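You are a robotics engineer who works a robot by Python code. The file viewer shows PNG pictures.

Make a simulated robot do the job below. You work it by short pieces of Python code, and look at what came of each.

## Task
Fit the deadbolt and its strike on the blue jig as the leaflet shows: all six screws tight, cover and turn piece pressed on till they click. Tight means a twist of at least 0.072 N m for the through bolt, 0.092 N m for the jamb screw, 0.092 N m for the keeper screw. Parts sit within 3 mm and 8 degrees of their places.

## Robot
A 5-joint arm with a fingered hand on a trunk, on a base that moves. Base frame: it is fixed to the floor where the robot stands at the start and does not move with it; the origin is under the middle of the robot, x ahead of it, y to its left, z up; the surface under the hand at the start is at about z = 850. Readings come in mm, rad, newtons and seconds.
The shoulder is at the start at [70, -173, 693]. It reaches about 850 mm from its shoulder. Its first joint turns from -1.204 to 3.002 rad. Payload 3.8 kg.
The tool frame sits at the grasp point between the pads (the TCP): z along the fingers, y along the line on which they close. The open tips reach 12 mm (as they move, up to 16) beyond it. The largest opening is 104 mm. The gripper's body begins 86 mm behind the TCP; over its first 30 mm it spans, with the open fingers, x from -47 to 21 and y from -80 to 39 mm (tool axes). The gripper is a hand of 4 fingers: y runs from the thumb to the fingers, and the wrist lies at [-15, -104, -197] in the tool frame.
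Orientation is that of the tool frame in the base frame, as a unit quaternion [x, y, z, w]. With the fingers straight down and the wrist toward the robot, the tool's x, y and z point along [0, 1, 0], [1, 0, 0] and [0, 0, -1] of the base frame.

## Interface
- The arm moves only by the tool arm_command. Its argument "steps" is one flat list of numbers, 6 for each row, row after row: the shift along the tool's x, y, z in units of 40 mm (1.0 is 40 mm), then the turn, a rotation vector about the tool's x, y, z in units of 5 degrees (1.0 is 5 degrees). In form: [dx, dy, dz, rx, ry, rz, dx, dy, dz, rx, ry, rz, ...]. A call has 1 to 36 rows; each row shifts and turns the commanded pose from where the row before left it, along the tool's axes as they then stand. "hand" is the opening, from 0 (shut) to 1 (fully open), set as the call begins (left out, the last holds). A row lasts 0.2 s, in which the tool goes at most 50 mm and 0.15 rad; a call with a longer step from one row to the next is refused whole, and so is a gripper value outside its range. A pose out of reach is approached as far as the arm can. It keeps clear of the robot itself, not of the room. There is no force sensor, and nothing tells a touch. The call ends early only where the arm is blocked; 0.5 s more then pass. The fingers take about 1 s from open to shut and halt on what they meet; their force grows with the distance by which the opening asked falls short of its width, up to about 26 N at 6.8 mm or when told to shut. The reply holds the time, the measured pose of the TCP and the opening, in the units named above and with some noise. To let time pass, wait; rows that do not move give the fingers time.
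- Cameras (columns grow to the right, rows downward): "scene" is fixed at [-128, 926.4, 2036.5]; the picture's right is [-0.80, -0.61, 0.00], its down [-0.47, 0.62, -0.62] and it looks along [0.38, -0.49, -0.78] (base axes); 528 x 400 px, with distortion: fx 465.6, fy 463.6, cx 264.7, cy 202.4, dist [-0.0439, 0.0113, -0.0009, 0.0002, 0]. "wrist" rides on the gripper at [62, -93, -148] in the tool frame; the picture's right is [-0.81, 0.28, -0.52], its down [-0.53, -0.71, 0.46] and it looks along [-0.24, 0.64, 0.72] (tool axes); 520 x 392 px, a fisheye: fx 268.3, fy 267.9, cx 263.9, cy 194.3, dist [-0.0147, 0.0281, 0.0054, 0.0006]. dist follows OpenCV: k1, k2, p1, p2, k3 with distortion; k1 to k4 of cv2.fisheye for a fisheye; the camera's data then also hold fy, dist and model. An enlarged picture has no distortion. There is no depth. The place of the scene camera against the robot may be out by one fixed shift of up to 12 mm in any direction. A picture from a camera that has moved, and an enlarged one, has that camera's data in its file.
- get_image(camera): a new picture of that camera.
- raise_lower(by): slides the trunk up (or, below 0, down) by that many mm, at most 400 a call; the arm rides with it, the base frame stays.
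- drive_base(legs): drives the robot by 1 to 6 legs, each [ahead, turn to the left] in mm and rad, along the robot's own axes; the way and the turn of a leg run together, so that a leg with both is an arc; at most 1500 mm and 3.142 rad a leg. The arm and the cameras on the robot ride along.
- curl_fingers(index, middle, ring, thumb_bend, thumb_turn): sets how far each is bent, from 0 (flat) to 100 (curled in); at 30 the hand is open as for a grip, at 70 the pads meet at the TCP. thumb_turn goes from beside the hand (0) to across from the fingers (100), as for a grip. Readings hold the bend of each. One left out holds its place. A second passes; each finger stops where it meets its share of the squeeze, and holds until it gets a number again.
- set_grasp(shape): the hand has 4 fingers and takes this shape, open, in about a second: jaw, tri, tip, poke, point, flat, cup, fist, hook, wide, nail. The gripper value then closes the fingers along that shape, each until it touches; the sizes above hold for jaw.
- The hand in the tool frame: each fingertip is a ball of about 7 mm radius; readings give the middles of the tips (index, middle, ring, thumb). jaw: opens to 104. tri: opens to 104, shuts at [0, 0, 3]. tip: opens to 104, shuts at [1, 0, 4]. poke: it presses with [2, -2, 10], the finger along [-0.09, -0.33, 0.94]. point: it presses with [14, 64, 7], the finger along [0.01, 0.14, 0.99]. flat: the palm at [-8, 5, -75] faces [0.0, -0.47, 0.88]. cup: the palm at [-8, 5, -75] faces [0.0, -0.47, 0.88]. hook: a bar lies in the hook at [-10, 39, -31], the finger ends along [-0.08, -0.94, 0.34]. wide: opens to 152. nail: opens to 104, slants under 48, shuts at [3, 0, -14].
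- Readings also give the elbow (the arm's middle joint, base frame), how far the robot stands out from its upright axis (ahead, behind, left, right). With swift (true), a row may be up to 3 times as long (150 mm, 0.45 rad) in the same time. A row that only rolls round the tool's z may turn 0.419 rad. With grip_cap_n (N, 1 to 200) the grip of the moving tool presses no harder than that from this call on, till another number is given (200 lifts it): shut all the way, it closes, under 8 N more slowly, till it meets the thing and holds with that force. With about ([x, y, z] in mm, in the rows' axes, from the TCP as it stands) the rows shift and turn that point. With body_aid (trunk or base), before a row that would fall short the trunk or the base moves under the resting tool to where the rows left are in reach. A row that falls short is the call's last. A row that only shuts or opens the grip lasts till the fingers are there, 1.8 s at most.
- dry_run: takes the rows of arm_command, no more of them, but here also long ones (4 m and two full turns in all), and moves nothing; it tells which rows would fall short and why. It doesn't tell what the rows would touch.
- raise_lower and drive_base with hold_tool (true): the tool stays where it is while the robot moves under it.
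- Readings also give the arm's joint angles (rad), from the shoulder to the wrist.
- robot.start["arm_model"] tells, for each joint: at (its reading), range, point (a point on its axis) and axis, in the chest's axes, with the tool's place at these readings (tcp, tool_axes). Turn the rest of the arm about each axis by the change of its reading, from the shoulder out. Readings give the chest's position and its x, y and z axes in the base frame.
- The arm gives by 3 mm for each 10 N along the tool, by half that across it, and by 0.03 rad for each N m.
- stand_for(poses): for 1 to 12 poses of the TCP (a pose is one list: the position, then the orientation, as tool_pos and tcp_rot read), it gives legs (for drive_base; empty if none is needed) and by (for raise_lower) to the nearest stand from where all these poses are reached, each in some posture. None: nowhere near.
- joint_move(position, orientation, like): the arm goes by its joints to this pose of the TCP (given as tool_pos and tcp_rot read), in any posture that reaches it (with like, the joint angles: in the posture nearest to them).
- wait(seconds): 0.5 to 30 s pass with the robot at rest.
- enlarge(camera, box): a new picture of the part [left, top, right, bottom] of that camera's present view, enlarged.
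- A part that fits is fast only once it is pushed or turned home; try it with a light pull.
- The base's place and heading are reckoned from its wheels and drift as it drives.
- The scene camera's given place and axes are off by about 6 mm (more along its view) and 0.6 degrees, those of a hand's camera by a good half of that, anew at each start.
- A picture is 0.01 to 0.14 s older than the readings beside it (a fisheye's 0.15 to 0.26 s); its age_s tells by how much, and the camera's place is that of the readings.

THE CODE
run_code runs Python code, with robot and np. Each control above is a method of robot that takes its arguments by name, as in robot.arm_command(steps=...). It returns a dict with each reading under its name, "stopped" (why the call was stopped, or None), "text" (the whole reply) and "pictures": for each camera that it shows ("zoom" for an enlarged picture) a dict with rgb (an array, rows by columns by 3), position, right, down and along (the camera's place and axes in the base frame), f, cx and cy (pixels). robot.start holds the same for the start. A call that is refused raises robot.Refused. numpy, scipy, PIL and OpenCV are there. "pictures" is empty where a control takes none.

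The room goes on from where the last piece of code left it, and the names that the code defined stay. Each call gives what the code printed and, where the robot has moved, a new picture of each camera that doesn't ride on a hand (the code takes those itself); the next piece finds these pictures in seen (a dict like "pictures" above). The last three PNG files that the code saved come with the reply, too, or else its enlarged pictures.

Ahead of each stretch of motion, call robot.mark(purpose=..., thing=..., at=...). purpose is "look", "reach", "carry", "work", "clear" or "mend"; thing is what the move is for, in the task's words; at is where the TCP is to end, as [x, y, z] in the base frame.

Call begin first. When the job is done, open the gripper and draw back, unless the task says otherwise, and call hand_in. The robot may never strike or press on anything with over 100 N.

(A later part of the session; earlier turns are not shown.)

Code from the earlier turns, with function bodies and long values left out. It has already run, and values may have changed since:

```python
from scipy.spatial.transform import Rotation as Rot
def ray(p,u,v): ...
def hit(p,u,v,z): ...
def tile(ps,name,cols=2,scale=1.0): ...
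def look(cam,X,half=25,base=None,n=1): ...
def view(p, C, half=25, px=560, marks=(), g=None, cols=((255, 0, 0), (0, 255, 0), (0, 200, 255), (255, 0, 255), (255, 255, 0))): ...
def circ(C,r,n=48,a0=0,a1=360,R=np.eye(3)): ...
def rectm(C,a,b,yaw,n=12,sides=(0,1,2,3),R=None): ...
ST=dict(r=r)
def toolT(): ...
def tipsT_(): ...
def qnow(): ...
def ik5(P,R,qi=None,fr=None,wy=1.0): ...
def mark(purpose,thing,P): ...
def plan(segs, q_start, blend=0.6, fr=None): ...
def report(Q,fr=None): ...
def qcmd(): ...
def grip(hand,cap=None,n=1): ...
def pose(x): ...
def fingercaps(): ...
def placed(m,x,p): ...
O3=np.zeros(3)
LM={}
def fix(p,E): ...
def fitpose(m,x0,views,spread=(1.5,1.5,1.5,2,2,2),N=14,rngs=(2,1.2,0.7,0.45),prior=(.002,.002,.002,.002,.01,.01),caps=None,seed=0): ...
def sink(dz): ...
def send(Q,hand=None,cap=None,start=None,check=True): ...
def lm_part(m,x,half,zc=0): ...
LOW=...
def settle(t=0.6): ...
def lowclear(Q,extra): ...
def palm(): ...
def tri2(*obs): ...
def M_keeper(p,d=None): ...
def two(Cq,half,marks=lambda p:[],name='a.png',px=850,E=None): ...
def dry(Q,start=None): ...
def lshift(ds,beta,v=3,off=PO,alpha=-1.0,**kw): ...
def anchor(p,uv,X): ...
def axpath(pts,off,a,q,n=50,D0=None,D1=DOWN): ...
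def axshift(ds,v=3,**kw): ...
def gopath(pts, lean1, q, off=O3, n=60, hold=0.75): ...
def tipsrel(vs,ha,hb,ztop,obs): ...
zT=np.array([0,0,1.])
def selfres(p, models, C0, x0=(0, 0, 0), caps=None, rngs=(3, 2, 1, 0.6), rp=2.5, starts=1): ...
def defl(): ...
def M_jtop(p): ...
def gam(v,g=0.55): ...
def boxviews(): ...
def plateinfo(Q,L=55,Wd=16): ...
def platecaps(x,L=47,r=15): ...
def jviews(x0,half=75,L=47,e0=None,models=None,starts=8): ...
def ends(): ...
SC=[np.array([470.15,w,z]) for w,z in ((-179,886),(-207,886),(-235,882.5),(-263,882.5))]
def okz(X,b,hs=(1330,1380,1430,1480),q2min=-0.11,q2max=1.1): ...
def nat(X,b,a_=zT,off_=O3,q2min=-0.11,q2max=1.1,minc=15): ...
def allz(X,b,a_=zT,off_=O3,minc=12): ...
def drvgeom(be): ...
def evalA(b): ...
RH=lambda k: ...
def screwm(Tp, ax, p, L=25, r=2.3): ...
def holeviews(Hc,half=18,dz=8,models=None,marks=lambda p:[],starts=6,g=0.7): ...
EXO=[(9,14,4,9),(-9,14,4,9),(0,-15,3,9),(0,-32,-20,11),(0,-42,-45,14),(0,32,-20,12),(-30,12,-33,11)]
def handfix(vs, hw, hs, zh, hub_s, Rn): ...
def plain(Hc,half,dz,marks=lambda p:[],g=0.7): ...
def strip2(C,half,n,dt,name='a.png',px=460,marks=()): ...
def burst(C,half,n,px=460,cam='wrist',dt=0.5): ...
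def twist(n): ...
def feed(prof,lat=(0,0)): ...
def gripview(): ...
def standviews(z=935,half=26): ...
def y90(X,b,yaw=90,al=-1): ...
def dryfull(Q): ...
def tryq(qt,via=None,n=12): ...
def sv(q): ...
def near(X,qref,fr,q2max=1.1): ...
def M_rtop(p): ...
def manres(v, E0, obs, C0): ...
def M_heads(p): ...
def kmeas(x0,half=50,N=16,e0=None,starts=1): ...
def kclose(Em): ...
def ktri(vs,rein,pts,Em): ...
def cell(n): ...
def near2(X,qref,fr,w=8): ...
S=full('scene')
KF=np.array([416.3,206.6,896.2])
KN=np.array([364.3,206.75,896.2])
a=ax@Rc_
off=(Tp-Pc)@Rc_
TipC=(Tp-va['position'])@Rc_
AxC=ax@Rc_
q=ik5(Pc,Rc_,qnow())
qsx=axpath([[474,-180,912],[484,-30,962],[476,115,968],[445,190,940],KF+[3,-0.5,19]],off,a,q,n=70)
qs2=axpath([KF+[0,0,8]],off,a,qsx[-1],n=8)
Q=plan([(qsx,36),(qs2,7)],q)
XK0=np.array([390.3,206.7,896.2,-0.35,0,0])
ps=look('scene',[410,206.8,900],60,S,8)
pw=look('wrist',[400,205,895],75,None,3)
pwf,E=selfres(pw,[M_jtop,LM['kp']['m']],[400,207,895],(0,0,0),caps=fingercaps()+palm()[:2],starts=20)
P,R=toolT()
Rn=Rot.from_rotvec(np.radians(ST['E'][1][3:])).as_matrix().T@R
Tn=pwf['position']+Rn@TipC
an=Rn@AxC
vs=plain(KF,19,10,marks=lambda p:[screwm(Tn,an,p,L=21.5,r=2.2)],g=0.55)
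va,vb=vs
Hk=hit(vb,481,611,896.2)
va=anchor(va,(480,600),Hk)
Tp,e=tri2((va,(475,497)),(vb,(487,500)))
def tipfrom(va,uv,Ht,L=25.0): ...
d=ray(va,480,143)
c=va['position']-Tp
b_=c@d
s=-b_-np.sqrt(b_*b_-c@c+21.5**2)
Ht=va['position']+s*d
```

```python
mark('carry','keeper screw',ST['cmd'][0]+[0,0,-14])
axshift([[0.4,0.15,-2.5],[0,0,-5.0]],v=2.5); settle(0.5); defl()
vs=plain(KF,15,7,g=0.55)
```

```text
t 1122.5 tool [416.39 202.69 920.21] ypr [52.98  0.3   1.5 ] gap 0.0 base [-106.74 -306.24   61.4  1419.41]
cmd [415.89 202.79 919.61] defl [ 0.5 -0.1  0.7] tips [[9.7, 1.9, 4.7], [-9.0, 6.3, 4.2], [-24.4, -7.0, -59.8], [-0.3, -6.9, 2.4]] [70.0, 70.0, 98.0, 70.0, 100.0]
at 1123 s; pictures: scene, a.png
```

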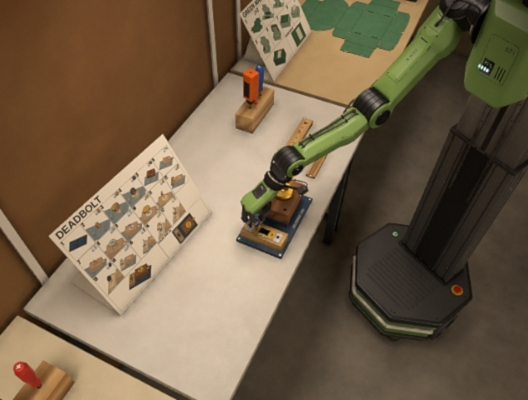

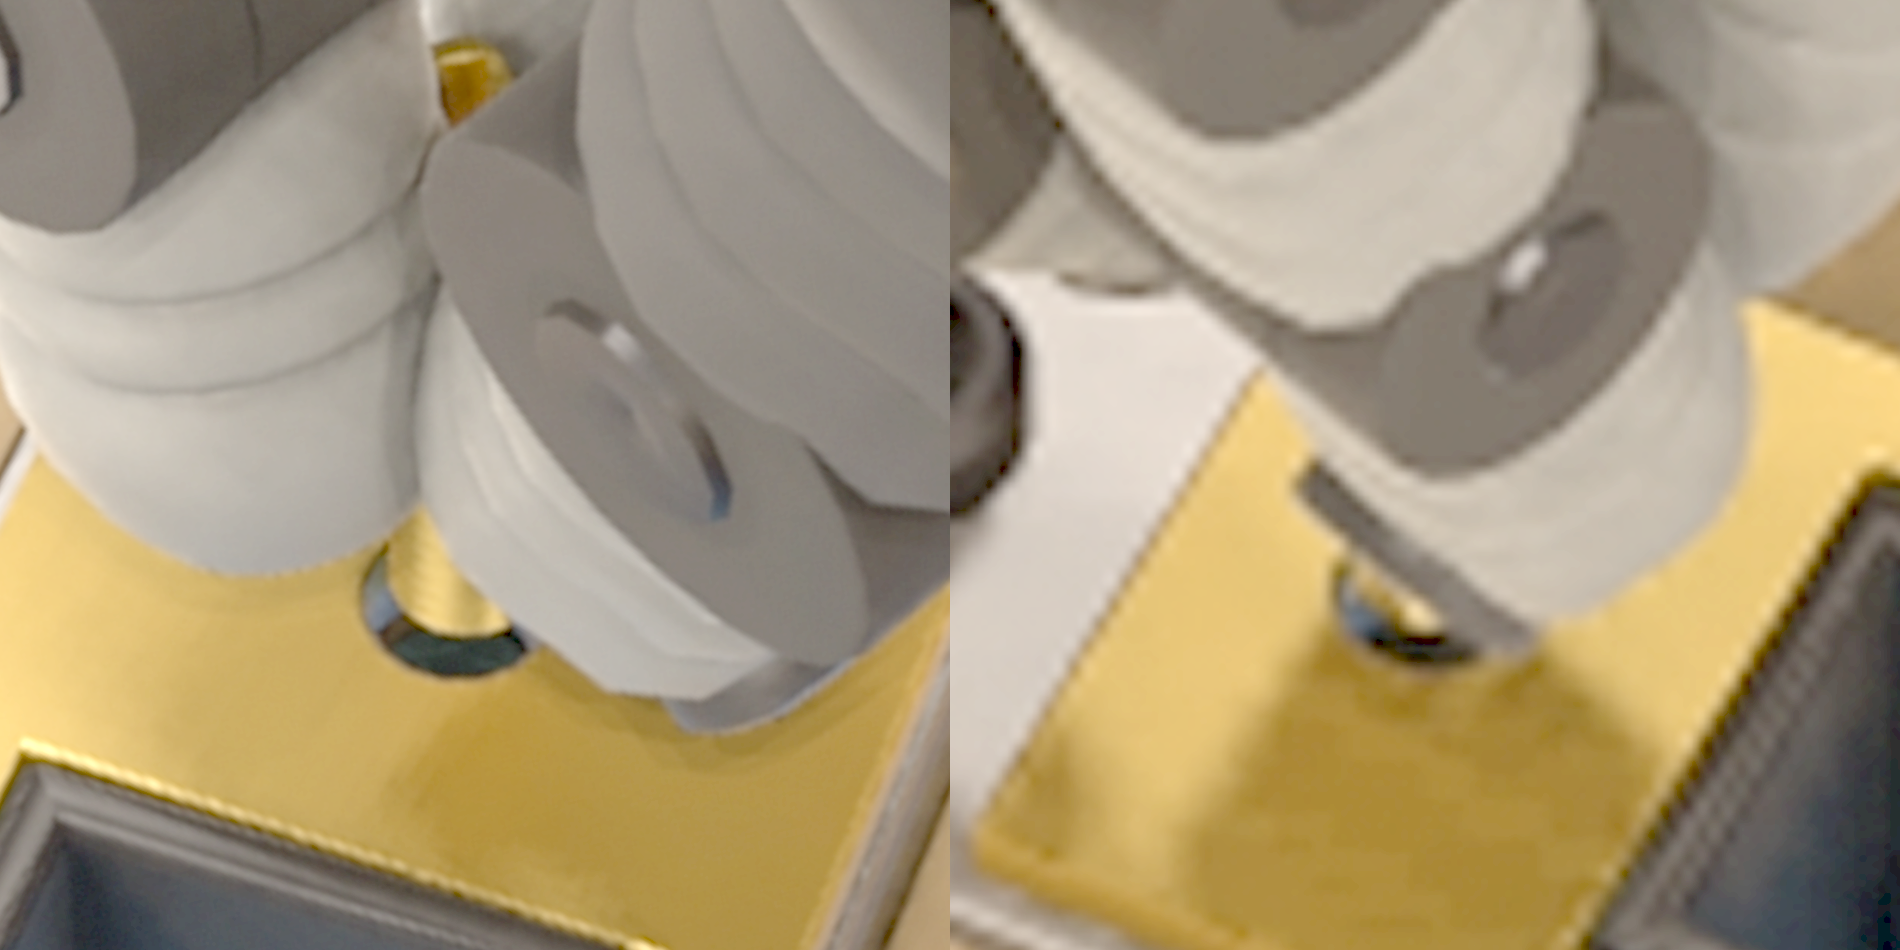

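```python
axshift([[-0.15,0.2,-1.5],[0,0,-4.8]],v=1.7); settle(0.5); defl()
vs=plain(KF,15,5,g=0.55)
```

```text
t 1124.0 tool [416.8  202.2  913.81] ypr [52.98  0.14  1.44] gap 0.0 base [-106.84 -306.22   61.4  1419.41]
cmd [415.74 202.99 913.31] defl [ 1.1  -1.11  0.5 ] tips [[8.0, 0.9, 4.0], [-9.2, 4.5, 2.4], [-24.4, -7.0, -59.8], [0.0, -6.5, 2.8]] [70.0, 71.0, 98.0, 70.0, 100.0]
at 1125 s; pictures: scene, a.png
```

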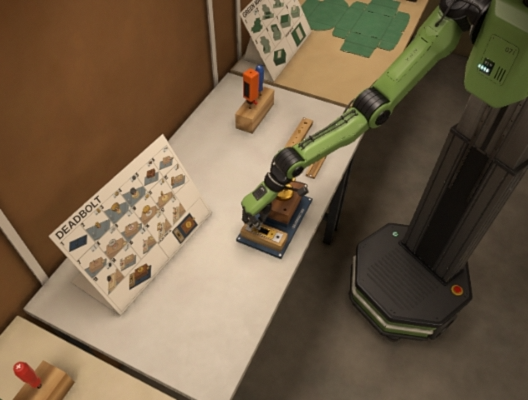

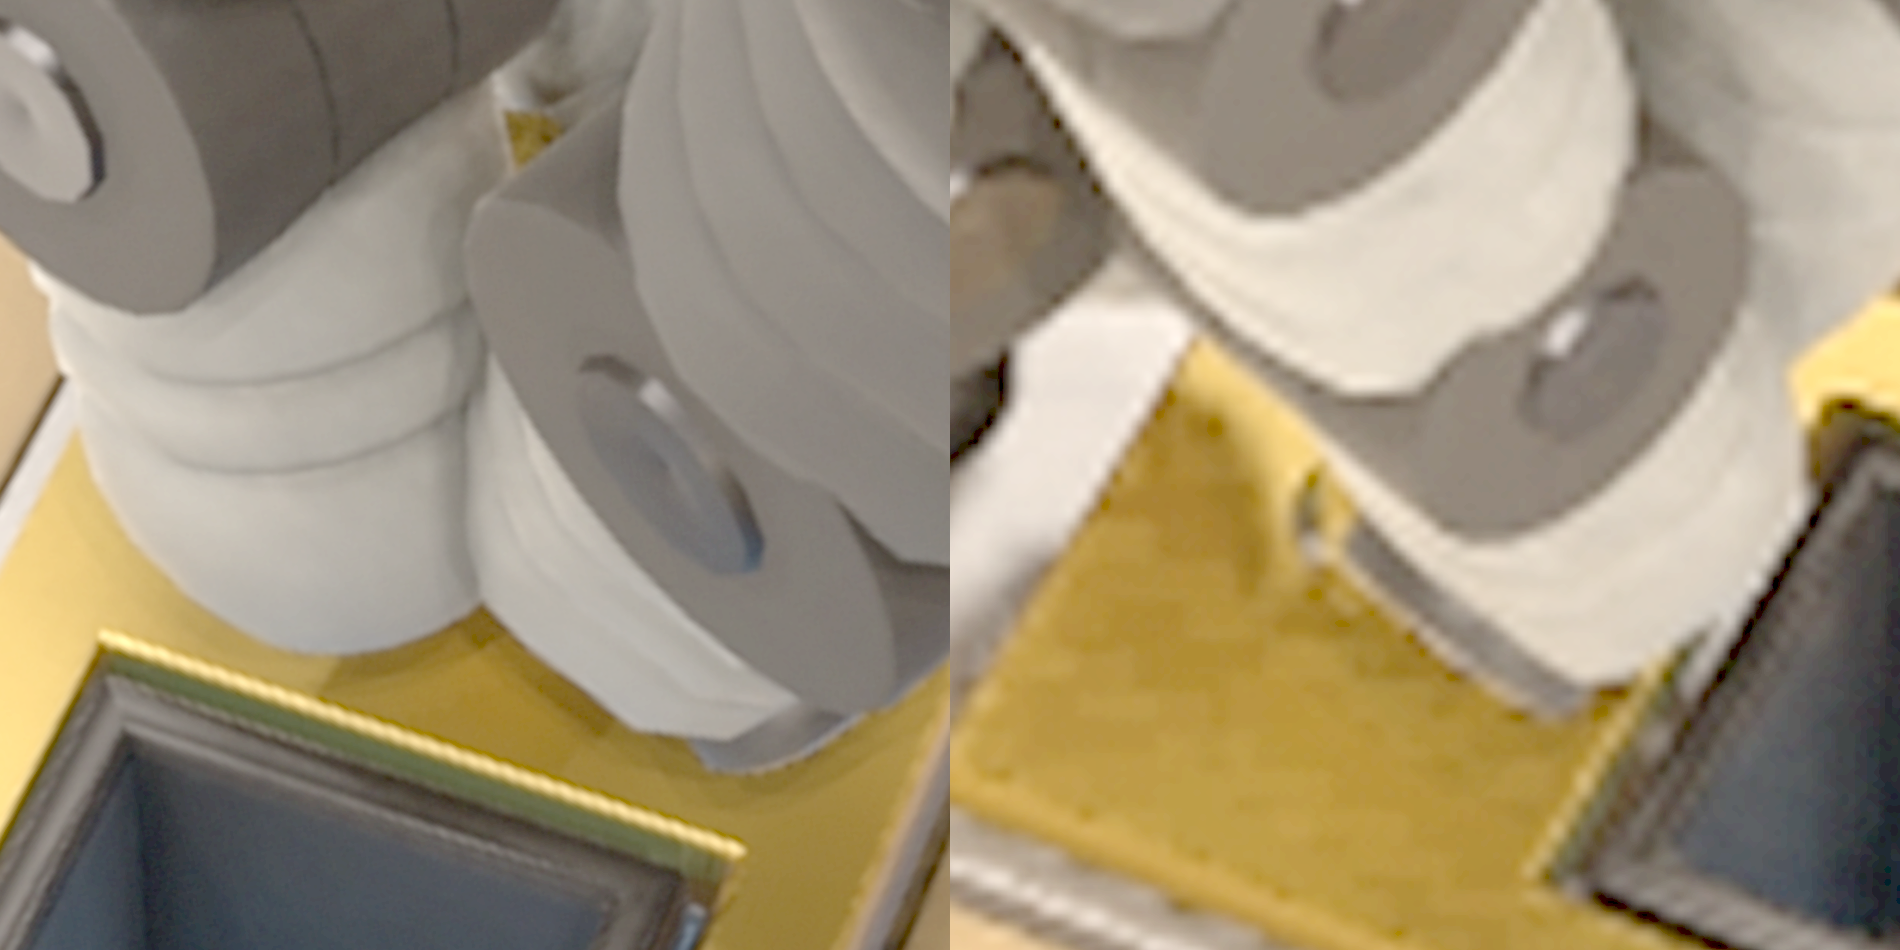

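```python
ps=look('scene',[400,206.8,900],62,S,10); pw=fix(look('wrist',[400,205,895],75,None,4),ST['E'])
vs=[gam(view(p,[400,207,900],48,950,marks=[LM['kp']['m'](p)[0]]),0.7) for p in (pw,ps)]; tile(vs,'a.png',2)
tile([gam(view(look('scene',KF+[0,0,8],30,S,12),KF+[0,0,8],24,1000),0.55)],'b.png',1)
```

```text
at 1125 s; pictures: a.png, b.png
```

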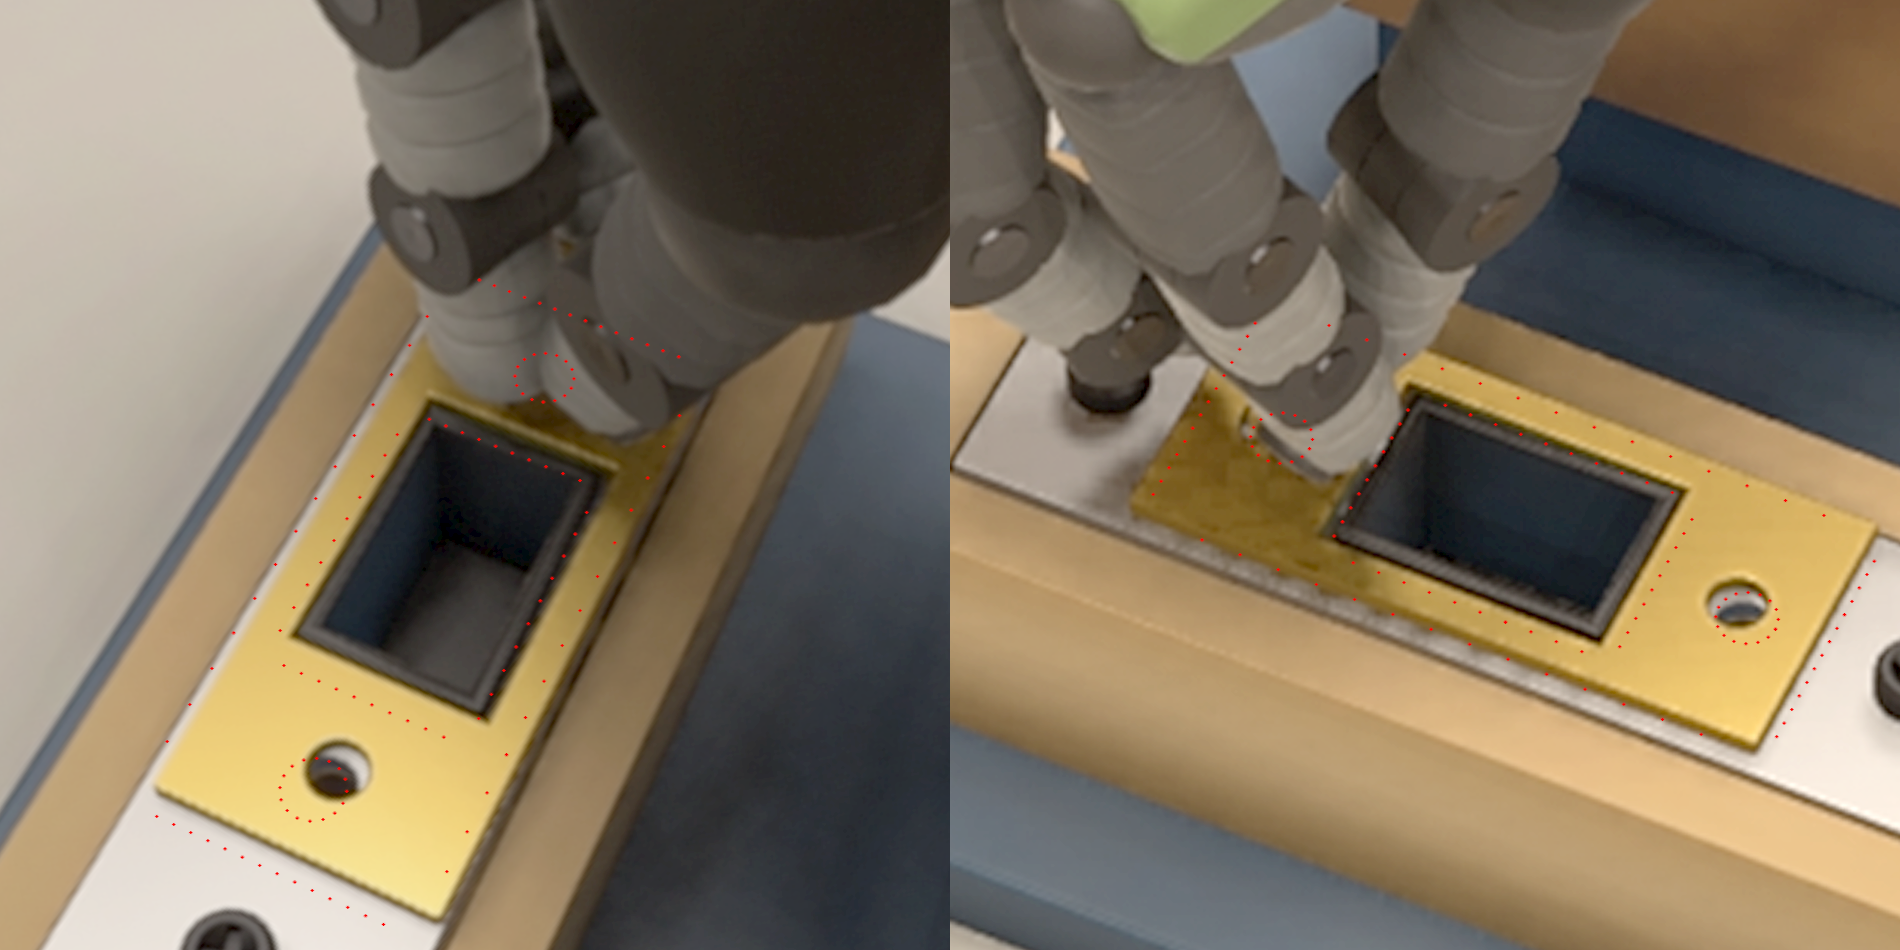

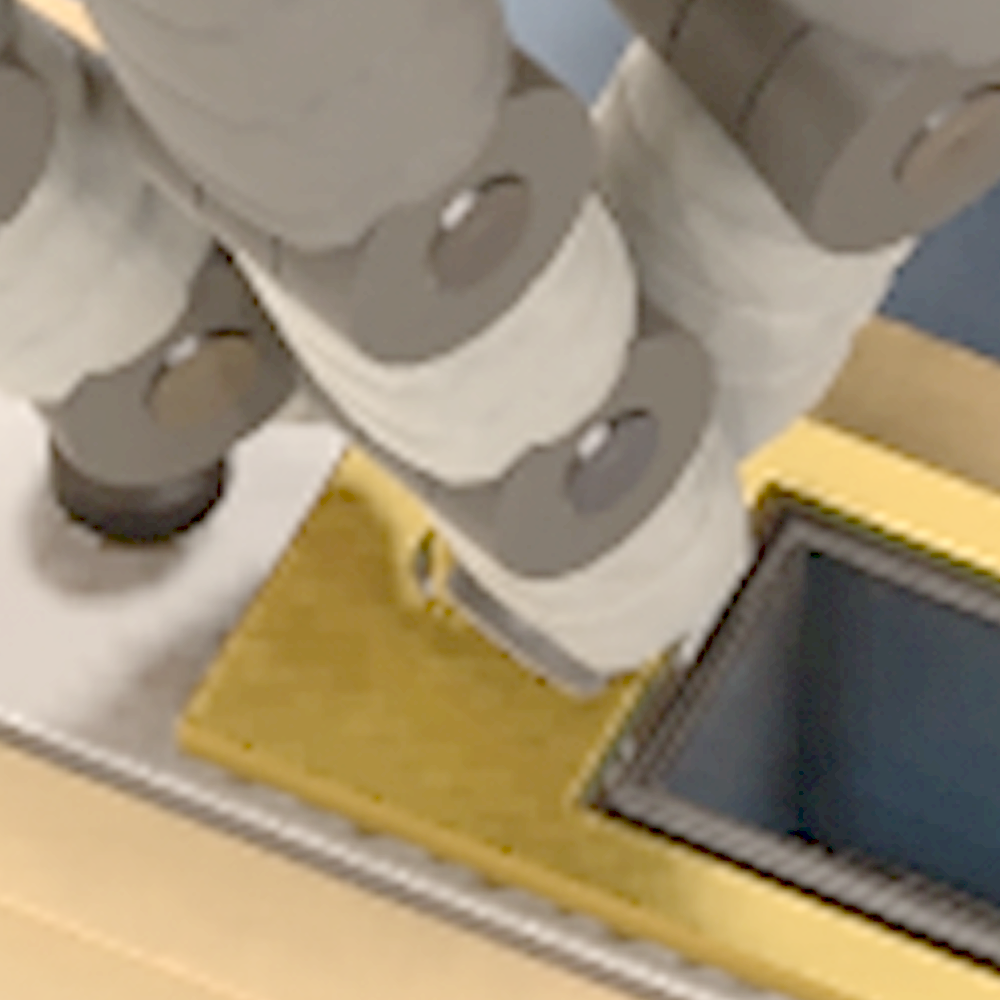

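```python
mark('clear','keeper screw',ST['cmd'][0]+[0,0,25])
grip(9/104,n=2); settle(0.7); print(ST['r']['fingertips'])
vs=plain(KF,22,6,g=0.55)
```

```text
t 1125.8 tool [417.17 202.02 913.91] ypr [52.98  0.14  1.44] gap 9.1 base [-106.86 -306.32   61.4  1419.41]
[[8.8, 11.6, 4.9], [-9.4, 12.2, 4.2], [-24.6, -7.0, -55.2], [-0.5, -12.4, 3.1]] [66.0, 66.0, 95.0, 66.0, 100.0]
[[8.8, 11.6, 4.9], [-7.9, 12.1, 4.6], [-24.6, -7.0, -55.2], [-0.5, -12.4, 3.1]]
at 1127 s; pictures: scene, a.png
```

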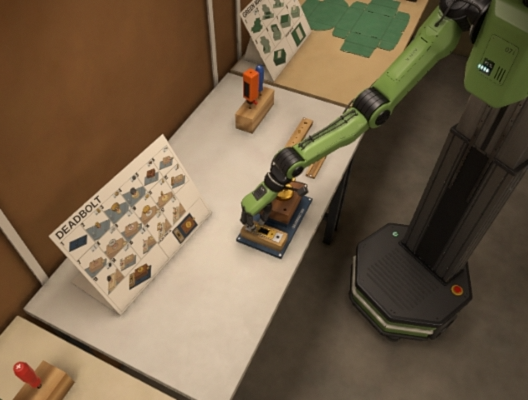

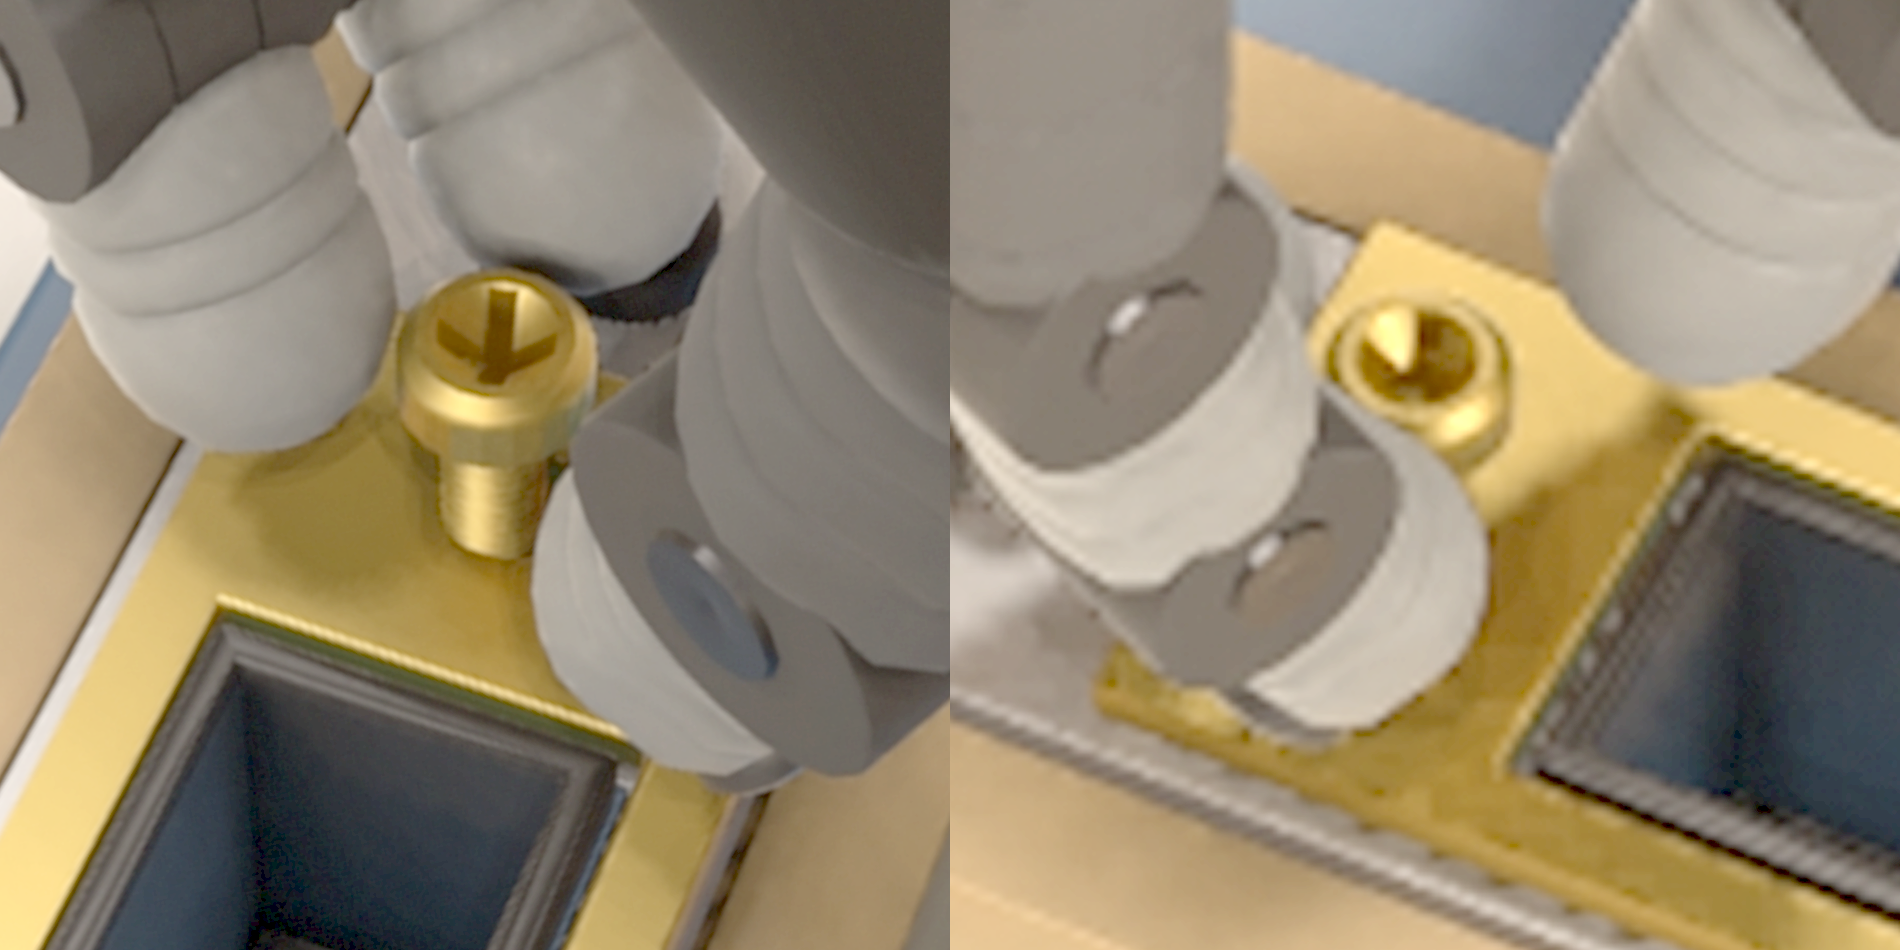

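```python
vh=vs
ps=look('scene',[395,206.8,900],70,S,10); pw=look('wrist',[392,205,895],82,None,4)
pwf,E=selfres(pw,[M_jtop,lambda p:rectm([390.1,207.4,894.2],110.1,31.7,0,24),lambda p:circ([345.25,206.8,898.6],3.4,16)],[395,207,895],ST['E'][1][:3],caps=fingercaps()+palm()[:2]+platecaps(XK0,28),starts=10); ST['E']=E
xk=fitpose(M_keeper,[391.5,206,896.2,1,0,0],[pwf,ps],N=16,spread=(.8,.8,.2,1,.3,.3),caps=fingercaps()+palm()[:2]+[(KF,KF+[0,0,14],5)])
C,Rp=pose(xk); print([(C+Rp@[s*26,0,0]).round(2) for s in(-1,1)])
vs=[gam(view(p,[390,207,900],58,950,marks=[placed(M_keeper,xk,p)[0],M_rtop(p)[0]]),0.7) for p in (pwf,ps)]; tile(vs,'a.png',2)
```

```text
selfres [ 2.41 -0.04 -0.55  0.    0.   -0.08] score 0.85 n 142
  score 0.845 [391.32 206.01 896.91  -0.35   0.97   0.19]
  score 0.844 [391.33 206.02 896.89  -0.24   0.93   0.26]
  score 0.843 [391.49 206.01 896.89  -0.36   0.9    0.43]
[array([365.32, 206.17, 896.99]), array([417.32, 205.86, 896.82])]
at 1127 s; pictures: a.png
```

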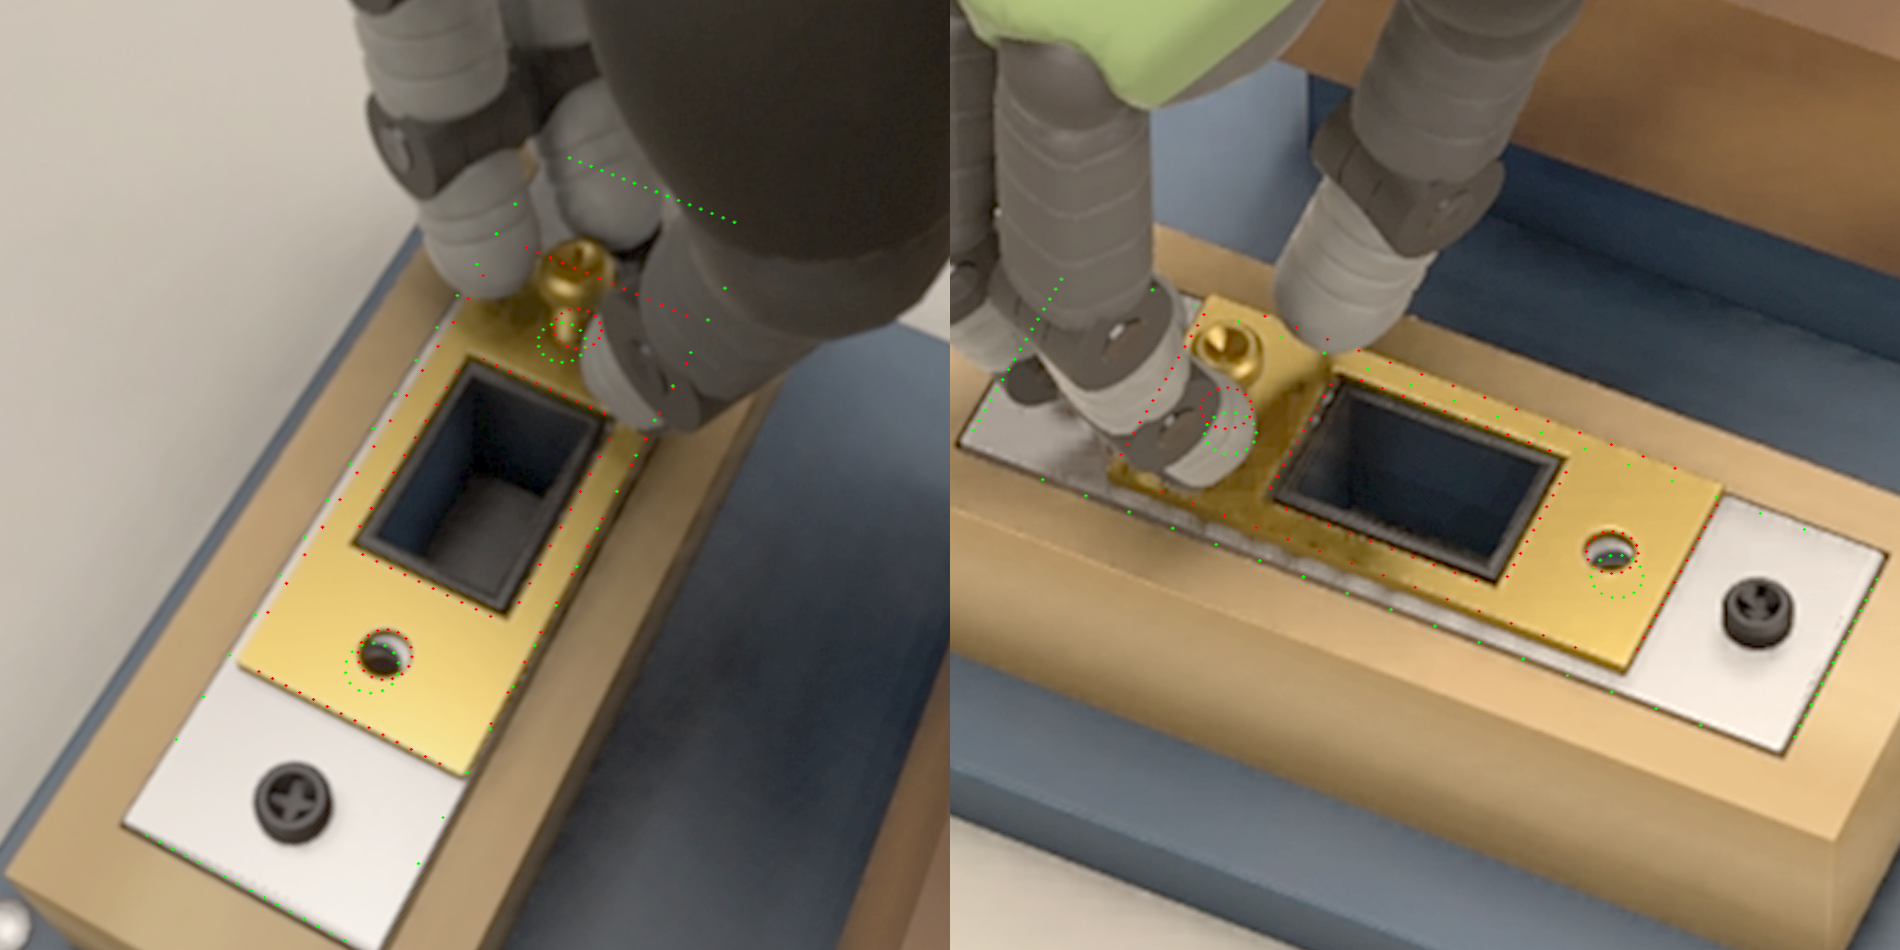

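```python
va,vb=vs
for nm,a_,b_ in (('head',(579,260),(275,343)),('near hole',(386,653),(659,549)),('black head',(293,797),(807,603)),('rein -w',(383,957),(936,555)),('rein +w',(122,824),(832,752))):
    X,e=tri2((va,a_),(vb,b_)); print(nm,X.round(2),np.round(e[0],2))
print(hit(va,567,329,896.2), tipsT_()[[0,1,3]].round(1)-E[1][:3])
p1=fix(look('wrist',KN+E[1][:3],14,None,6),E); p2=look('scene',KN,14,S,12); p3=fix(look('wrist',KF+E[1][:3]+[0,0,5],16,None,6),E)
tile([gam(view(p1,KN,8,640),0.6),gam(view(p2,KN,8,640),0.6),gam(view(p3,KF+[0,0,4],10,640),0.8)],'a.png',3)
```

```text
head [417.01 206.45 911.42] 0.1
near hole [365.62 206.05 897.13] 0.15
black head [345.6  206.7  898.31] 0.26
rein -w [335.6  190.28 893.14] 0.05
rein +w [335.06 223.12 894.64] 0.31
[417.004 207.129 896.2  ] [[414.687 216.741 909.85 ]
 [428.387 207.041 909.95 ]
 [407.687 191.941 910.95 ]]
at 1127 s; pictures: a.png
```

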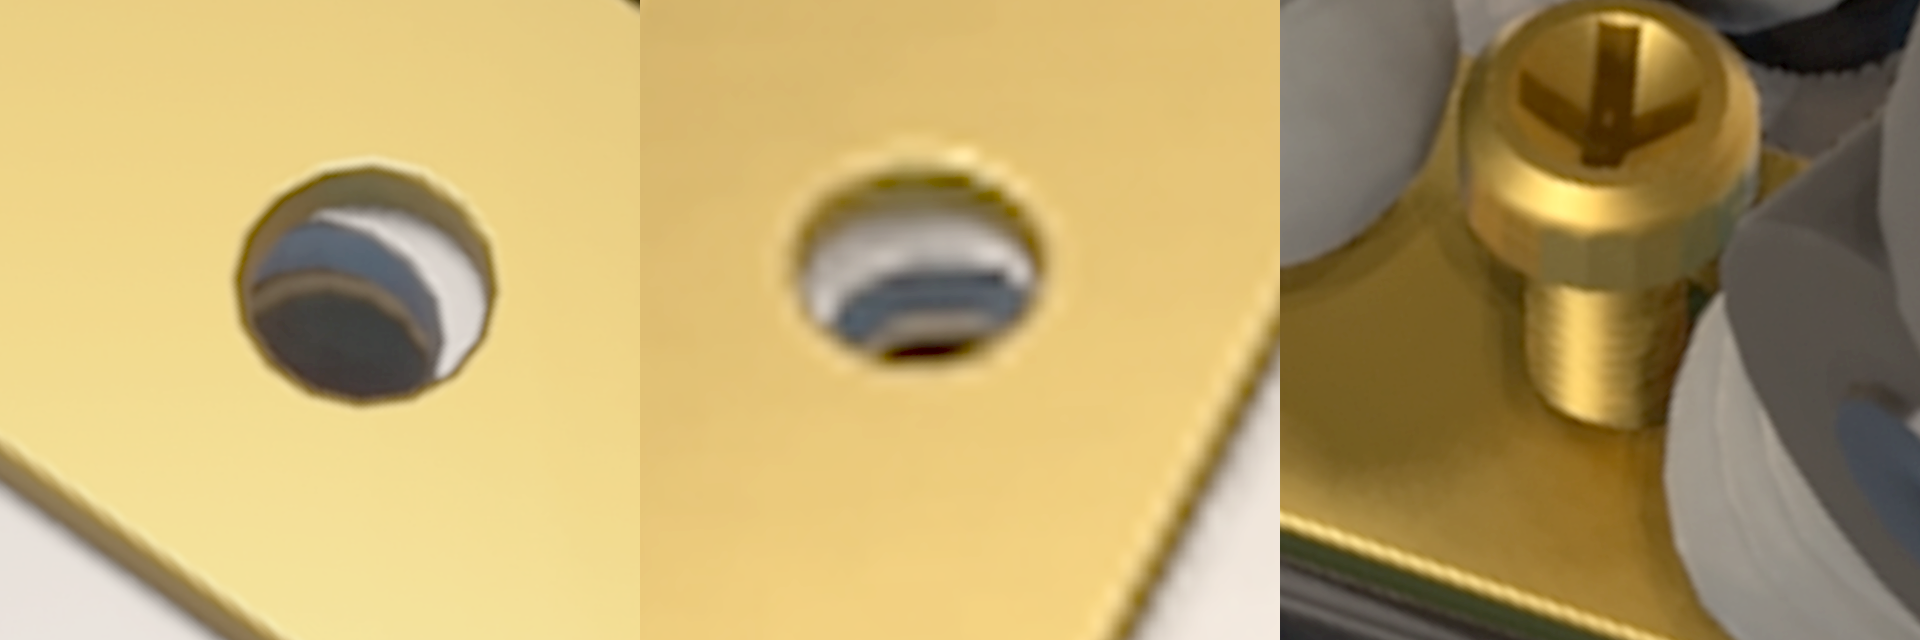

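```python
LOW['sF']=([411,201,850.],[423,213,913]); LOW['bs']=([464,-269,850.],[476,-257,883])
q=ik5(*ST['cmd'],qnow()); G=SC[3]+np.array([-3.0,-1.9,2.5]); P0=ST['cmd'][0]
up=axpath([P0+[0,0.3,8],P0+[1,0.3,17]],O3,zT,q,n=8,D1=ST['cmd'][1][:,2])
qsx=gopath([P0+[14,-4,38],[470,140,978],[484,20,984],[476,-150,955],G+[0,4,24]],(0,-3),up[-1]); qs2=gopath([G],(0,-3),qsx[-1],n=8)
Q=plan([(up,9),(qsx,40),(qs2,8)],q); report(Q); print([lowclear([q_],EXO) for q_ in Q]); assert dry(Q).startswith('every')
mark('reach','keeper screw',G)
send(Q,hand=14/104); settle(0.5); defl()
ST['E']=(SC[3].copy(),np.zeros(6))
vs=two(SC[3]+[0,0,0],26,marks=lambda p:[tipsT_()[[0,1,3]],circ(SC[3]-[0,0,1.7],4.45,24)[0]],px=900)
ps=look('scene',[390.3,206.8,900],70,S,8); tile([view(ps,[390.3,206.8,899],58,1200,marks=[circ([416.25,206.65,911],3.4,16)[0],circ([364.25,206.65,896.2],3.15,16)[0]])],'b.png',1)
```

```text
from lean 0.7 -1.3 yaw -> -11.6
from lean -0.0 -3.0 yaw -> 12.6
rows 35 clear (74, 'leaflet2') end [ 467.2 -264.9  885. ] [12.65  2.93  0.66] [-0.56  0.85  1.76 -0.88  1.44]
[-1.3, 5.3, 17.5, 26.8, 26.4, 27.9, 34.3, 36.0, 44.3, 58.2, 82.6, 83.6, 73.1, 60.2, 43.7, 22.1, 15.2, 13.2, 12.2, 11.1, 10.0, 9.0, 7.9, 6.8, 5.8, 4.7, 3.7, 2.5, 1.4, 0.2, -1.0, -2.1, -3.1, -3.8, -4.0]
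t 1134.0 tool [ 468.29 -265.84  885.21] ypr [12.67  2.91  0.52] gap 12.9 base [-106.59 -306.48   61.4  1419.41]
cmd [ 467.15 -264.9   885.  ] defl [ 1.06 -1.33  0.41] tips [[8.7, 14.2, 3.0], [-7.8, 13.8, 4.0], [-24.6, -7.0, -55.2], [0.3, -15.6, 3.4]] [64.0, 64.0, 95.0, 65.0, 100.0]
at 1134 s; pictures: scene, a.png, b.png
```

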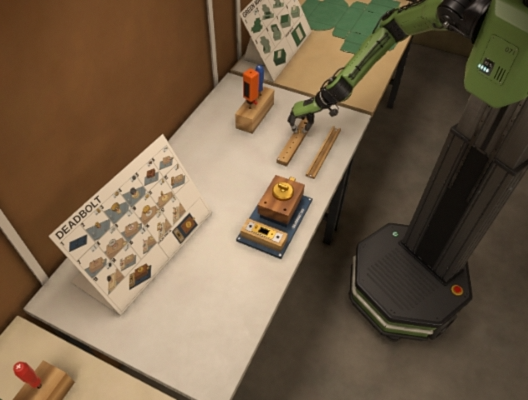

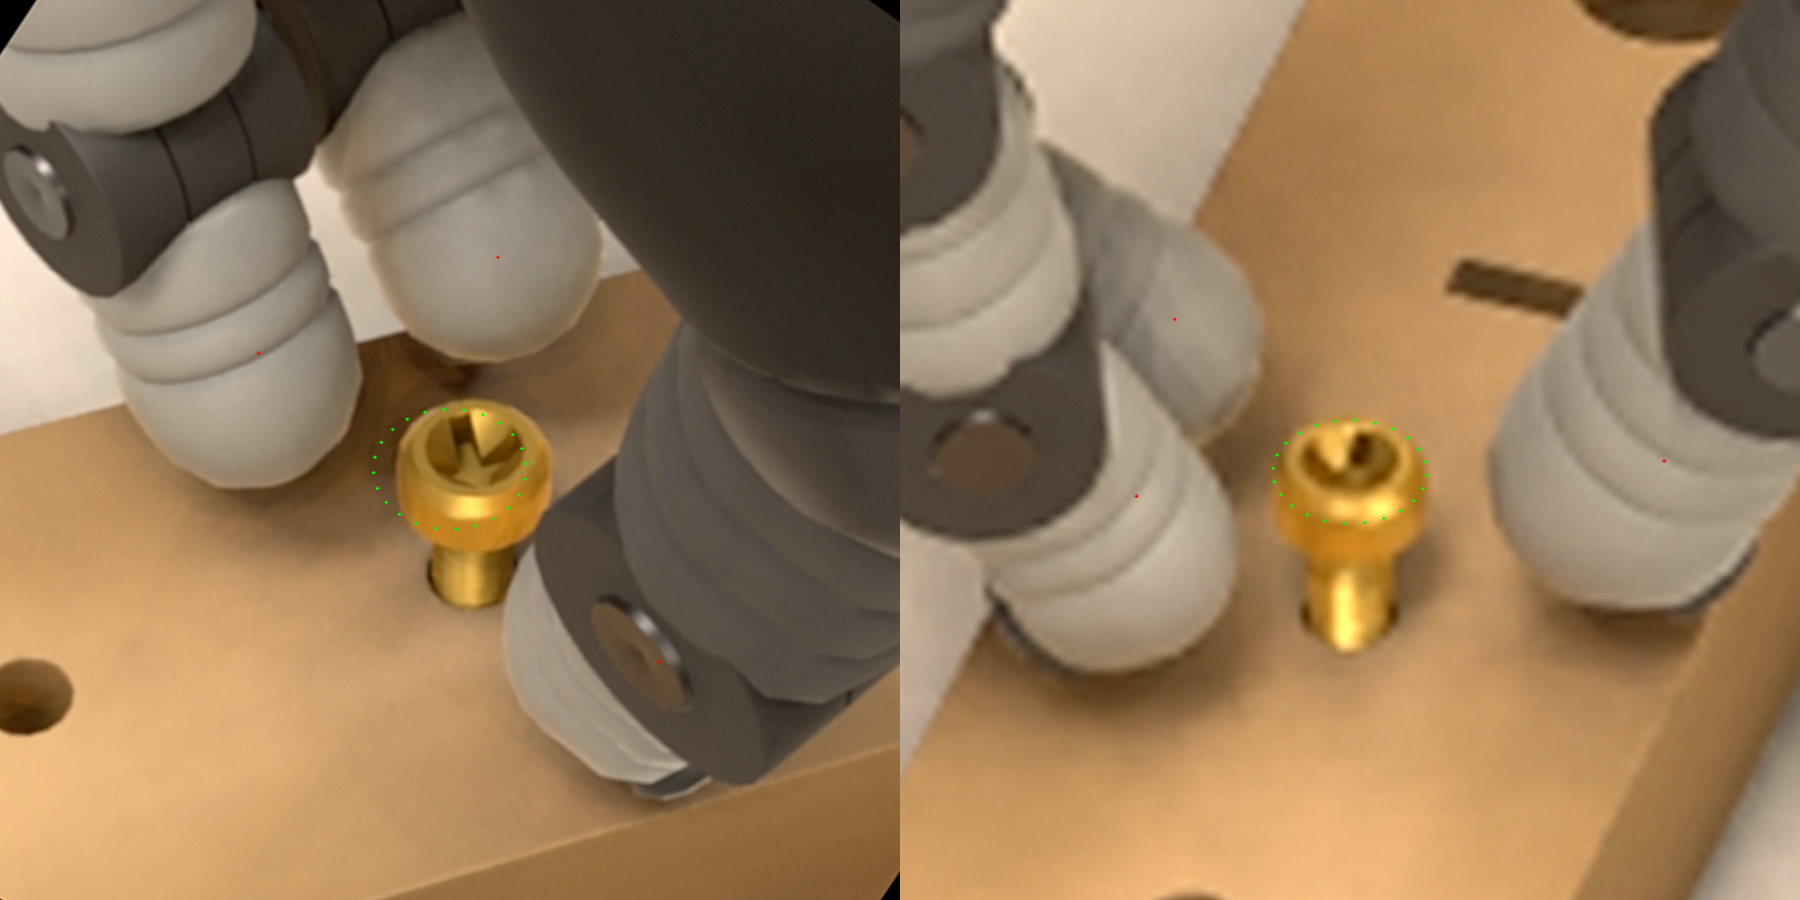

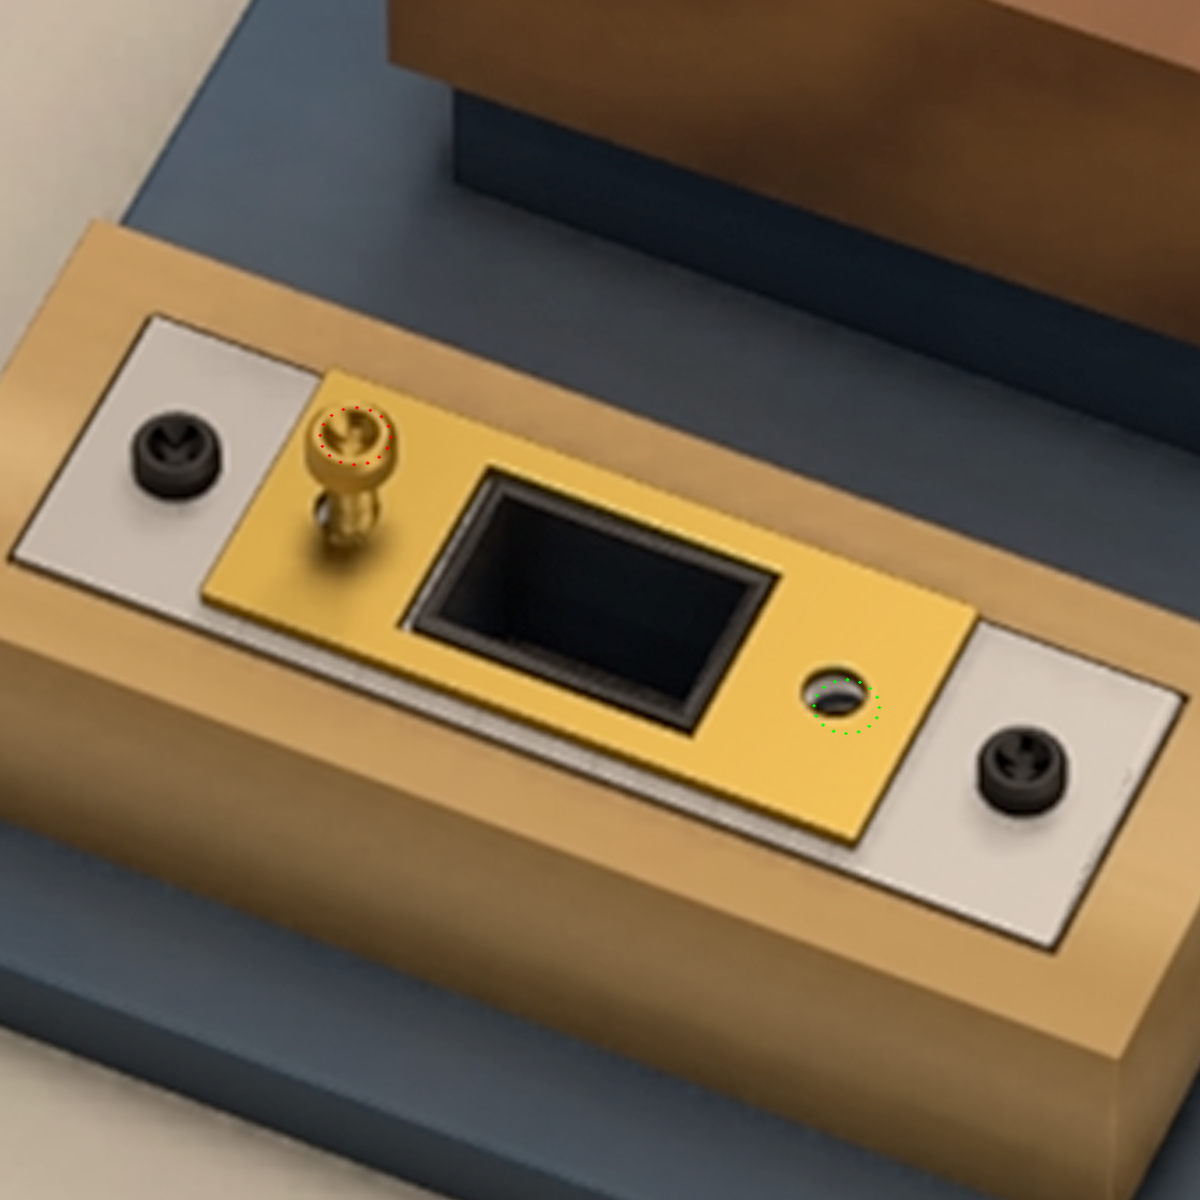

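```python
o,Rh=tipsrel(vs,(475,445),(450,460),882.3,[((245,372),(217,552)),((487,250),(245,335)),((628,655),(712,482))])
print('reported',((tipsT_()[[0,1,3]]-(SC[3]-[0,0,3.2]))@Rh).round(1)); print(toolT()[0])
```

```text
head [ 469.9  -262.36  882.3 ]
index [ 480.43 -251.67  881.22] 0.0 [ 8.1 12.6 -2.1]
middle [ 484.34 -268.34  882.3 ] 0.37 [-9.  12.8 -3.2]
thumb [ 454.69 -265.99  881.2 ] 0.69 [ -0.2 -15.6  -2.1]
reported [[  6.   11.7  -3.8]
 [-10.5  11.4  -2.8]
 [ -2.4 -18.   -1.9]]
[ 468.208 -266.233  885.413]
at 1134 s; pictures: none, as the robot has not moved
```

```python
sink(3.2); defl()
grip(0,cap=2.5); print(ST['r']['finger_gap'],ST['r']['fingertips']); GS3=ST['cmd'][0]-SC[3]; print(GS3)
mark('carry','keeper screw',KN+[0,0,30])
qcmd(); lshift([[0,0,5],[0,0,16]],0,v=5.4,off=O3,alpha=-3); settle(0.5); print(ST['r']['finger_gap'],ST['r']['fingertips'])
vs=two(SC[3]+[0,0,6],19,px=950); vs=[gam(v,0.6) for v in vs]; tile(vs,'a.png',2)
```

```text
t 1135.3 tool [ 467.09 -265.7   882.51] ypr [12.67  2.91  0.52] gap 13.3 base [-108.06 -307.71   61.4  1417.21]
cmd [ 467.15 -264.9   881.8 ] defl [-0.06 -0.8   0.71] tips [[8.7, 14.2, 3.0], [-7.8, 13.8, 4.0], [-24.6, -7.0, -55.2], [0.4, -14.2, 3.3]] [64.0, 64.0, 95.0, 65.0, 100.0]
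t 1136.2 tool [ 464.97 -265.08  882.91] ypr [12.67  2.91  0.52] gap 0.2 base [-107.1  -305.97   61.4  1418.31]
[[8.6, 3.7, 5.1], [-8.3, 8.6, 4.8], [-24.6, -7.0, -55.2], [-0.2, -9.2, 3.7]] [69.0, 69.0, 95.0, 70.0, 100.0]
0.2 [[8.6, 3.7, 5.1], [-8.3, 8.6, 4.8], [-24.6, -7.0, -55.2], [-0.2, -9.2, 3.7]]
[-3.  -1.9 -0.7]
t 1137.5 tool [ 465.56 -264.69  902.11] ypr [-8.25  2.93 -0.17] gap 0.2 base [-106.11 -307.18   61.4  1417.11]
0.2 [[9.9, 2.5, 4.4], [-7.9, 5.5, 4.7], [-25.4, -6.7, -60.0], [-0.2, -9.2, 3.7]]
at 1138 s; pictures: scene, a.png
```

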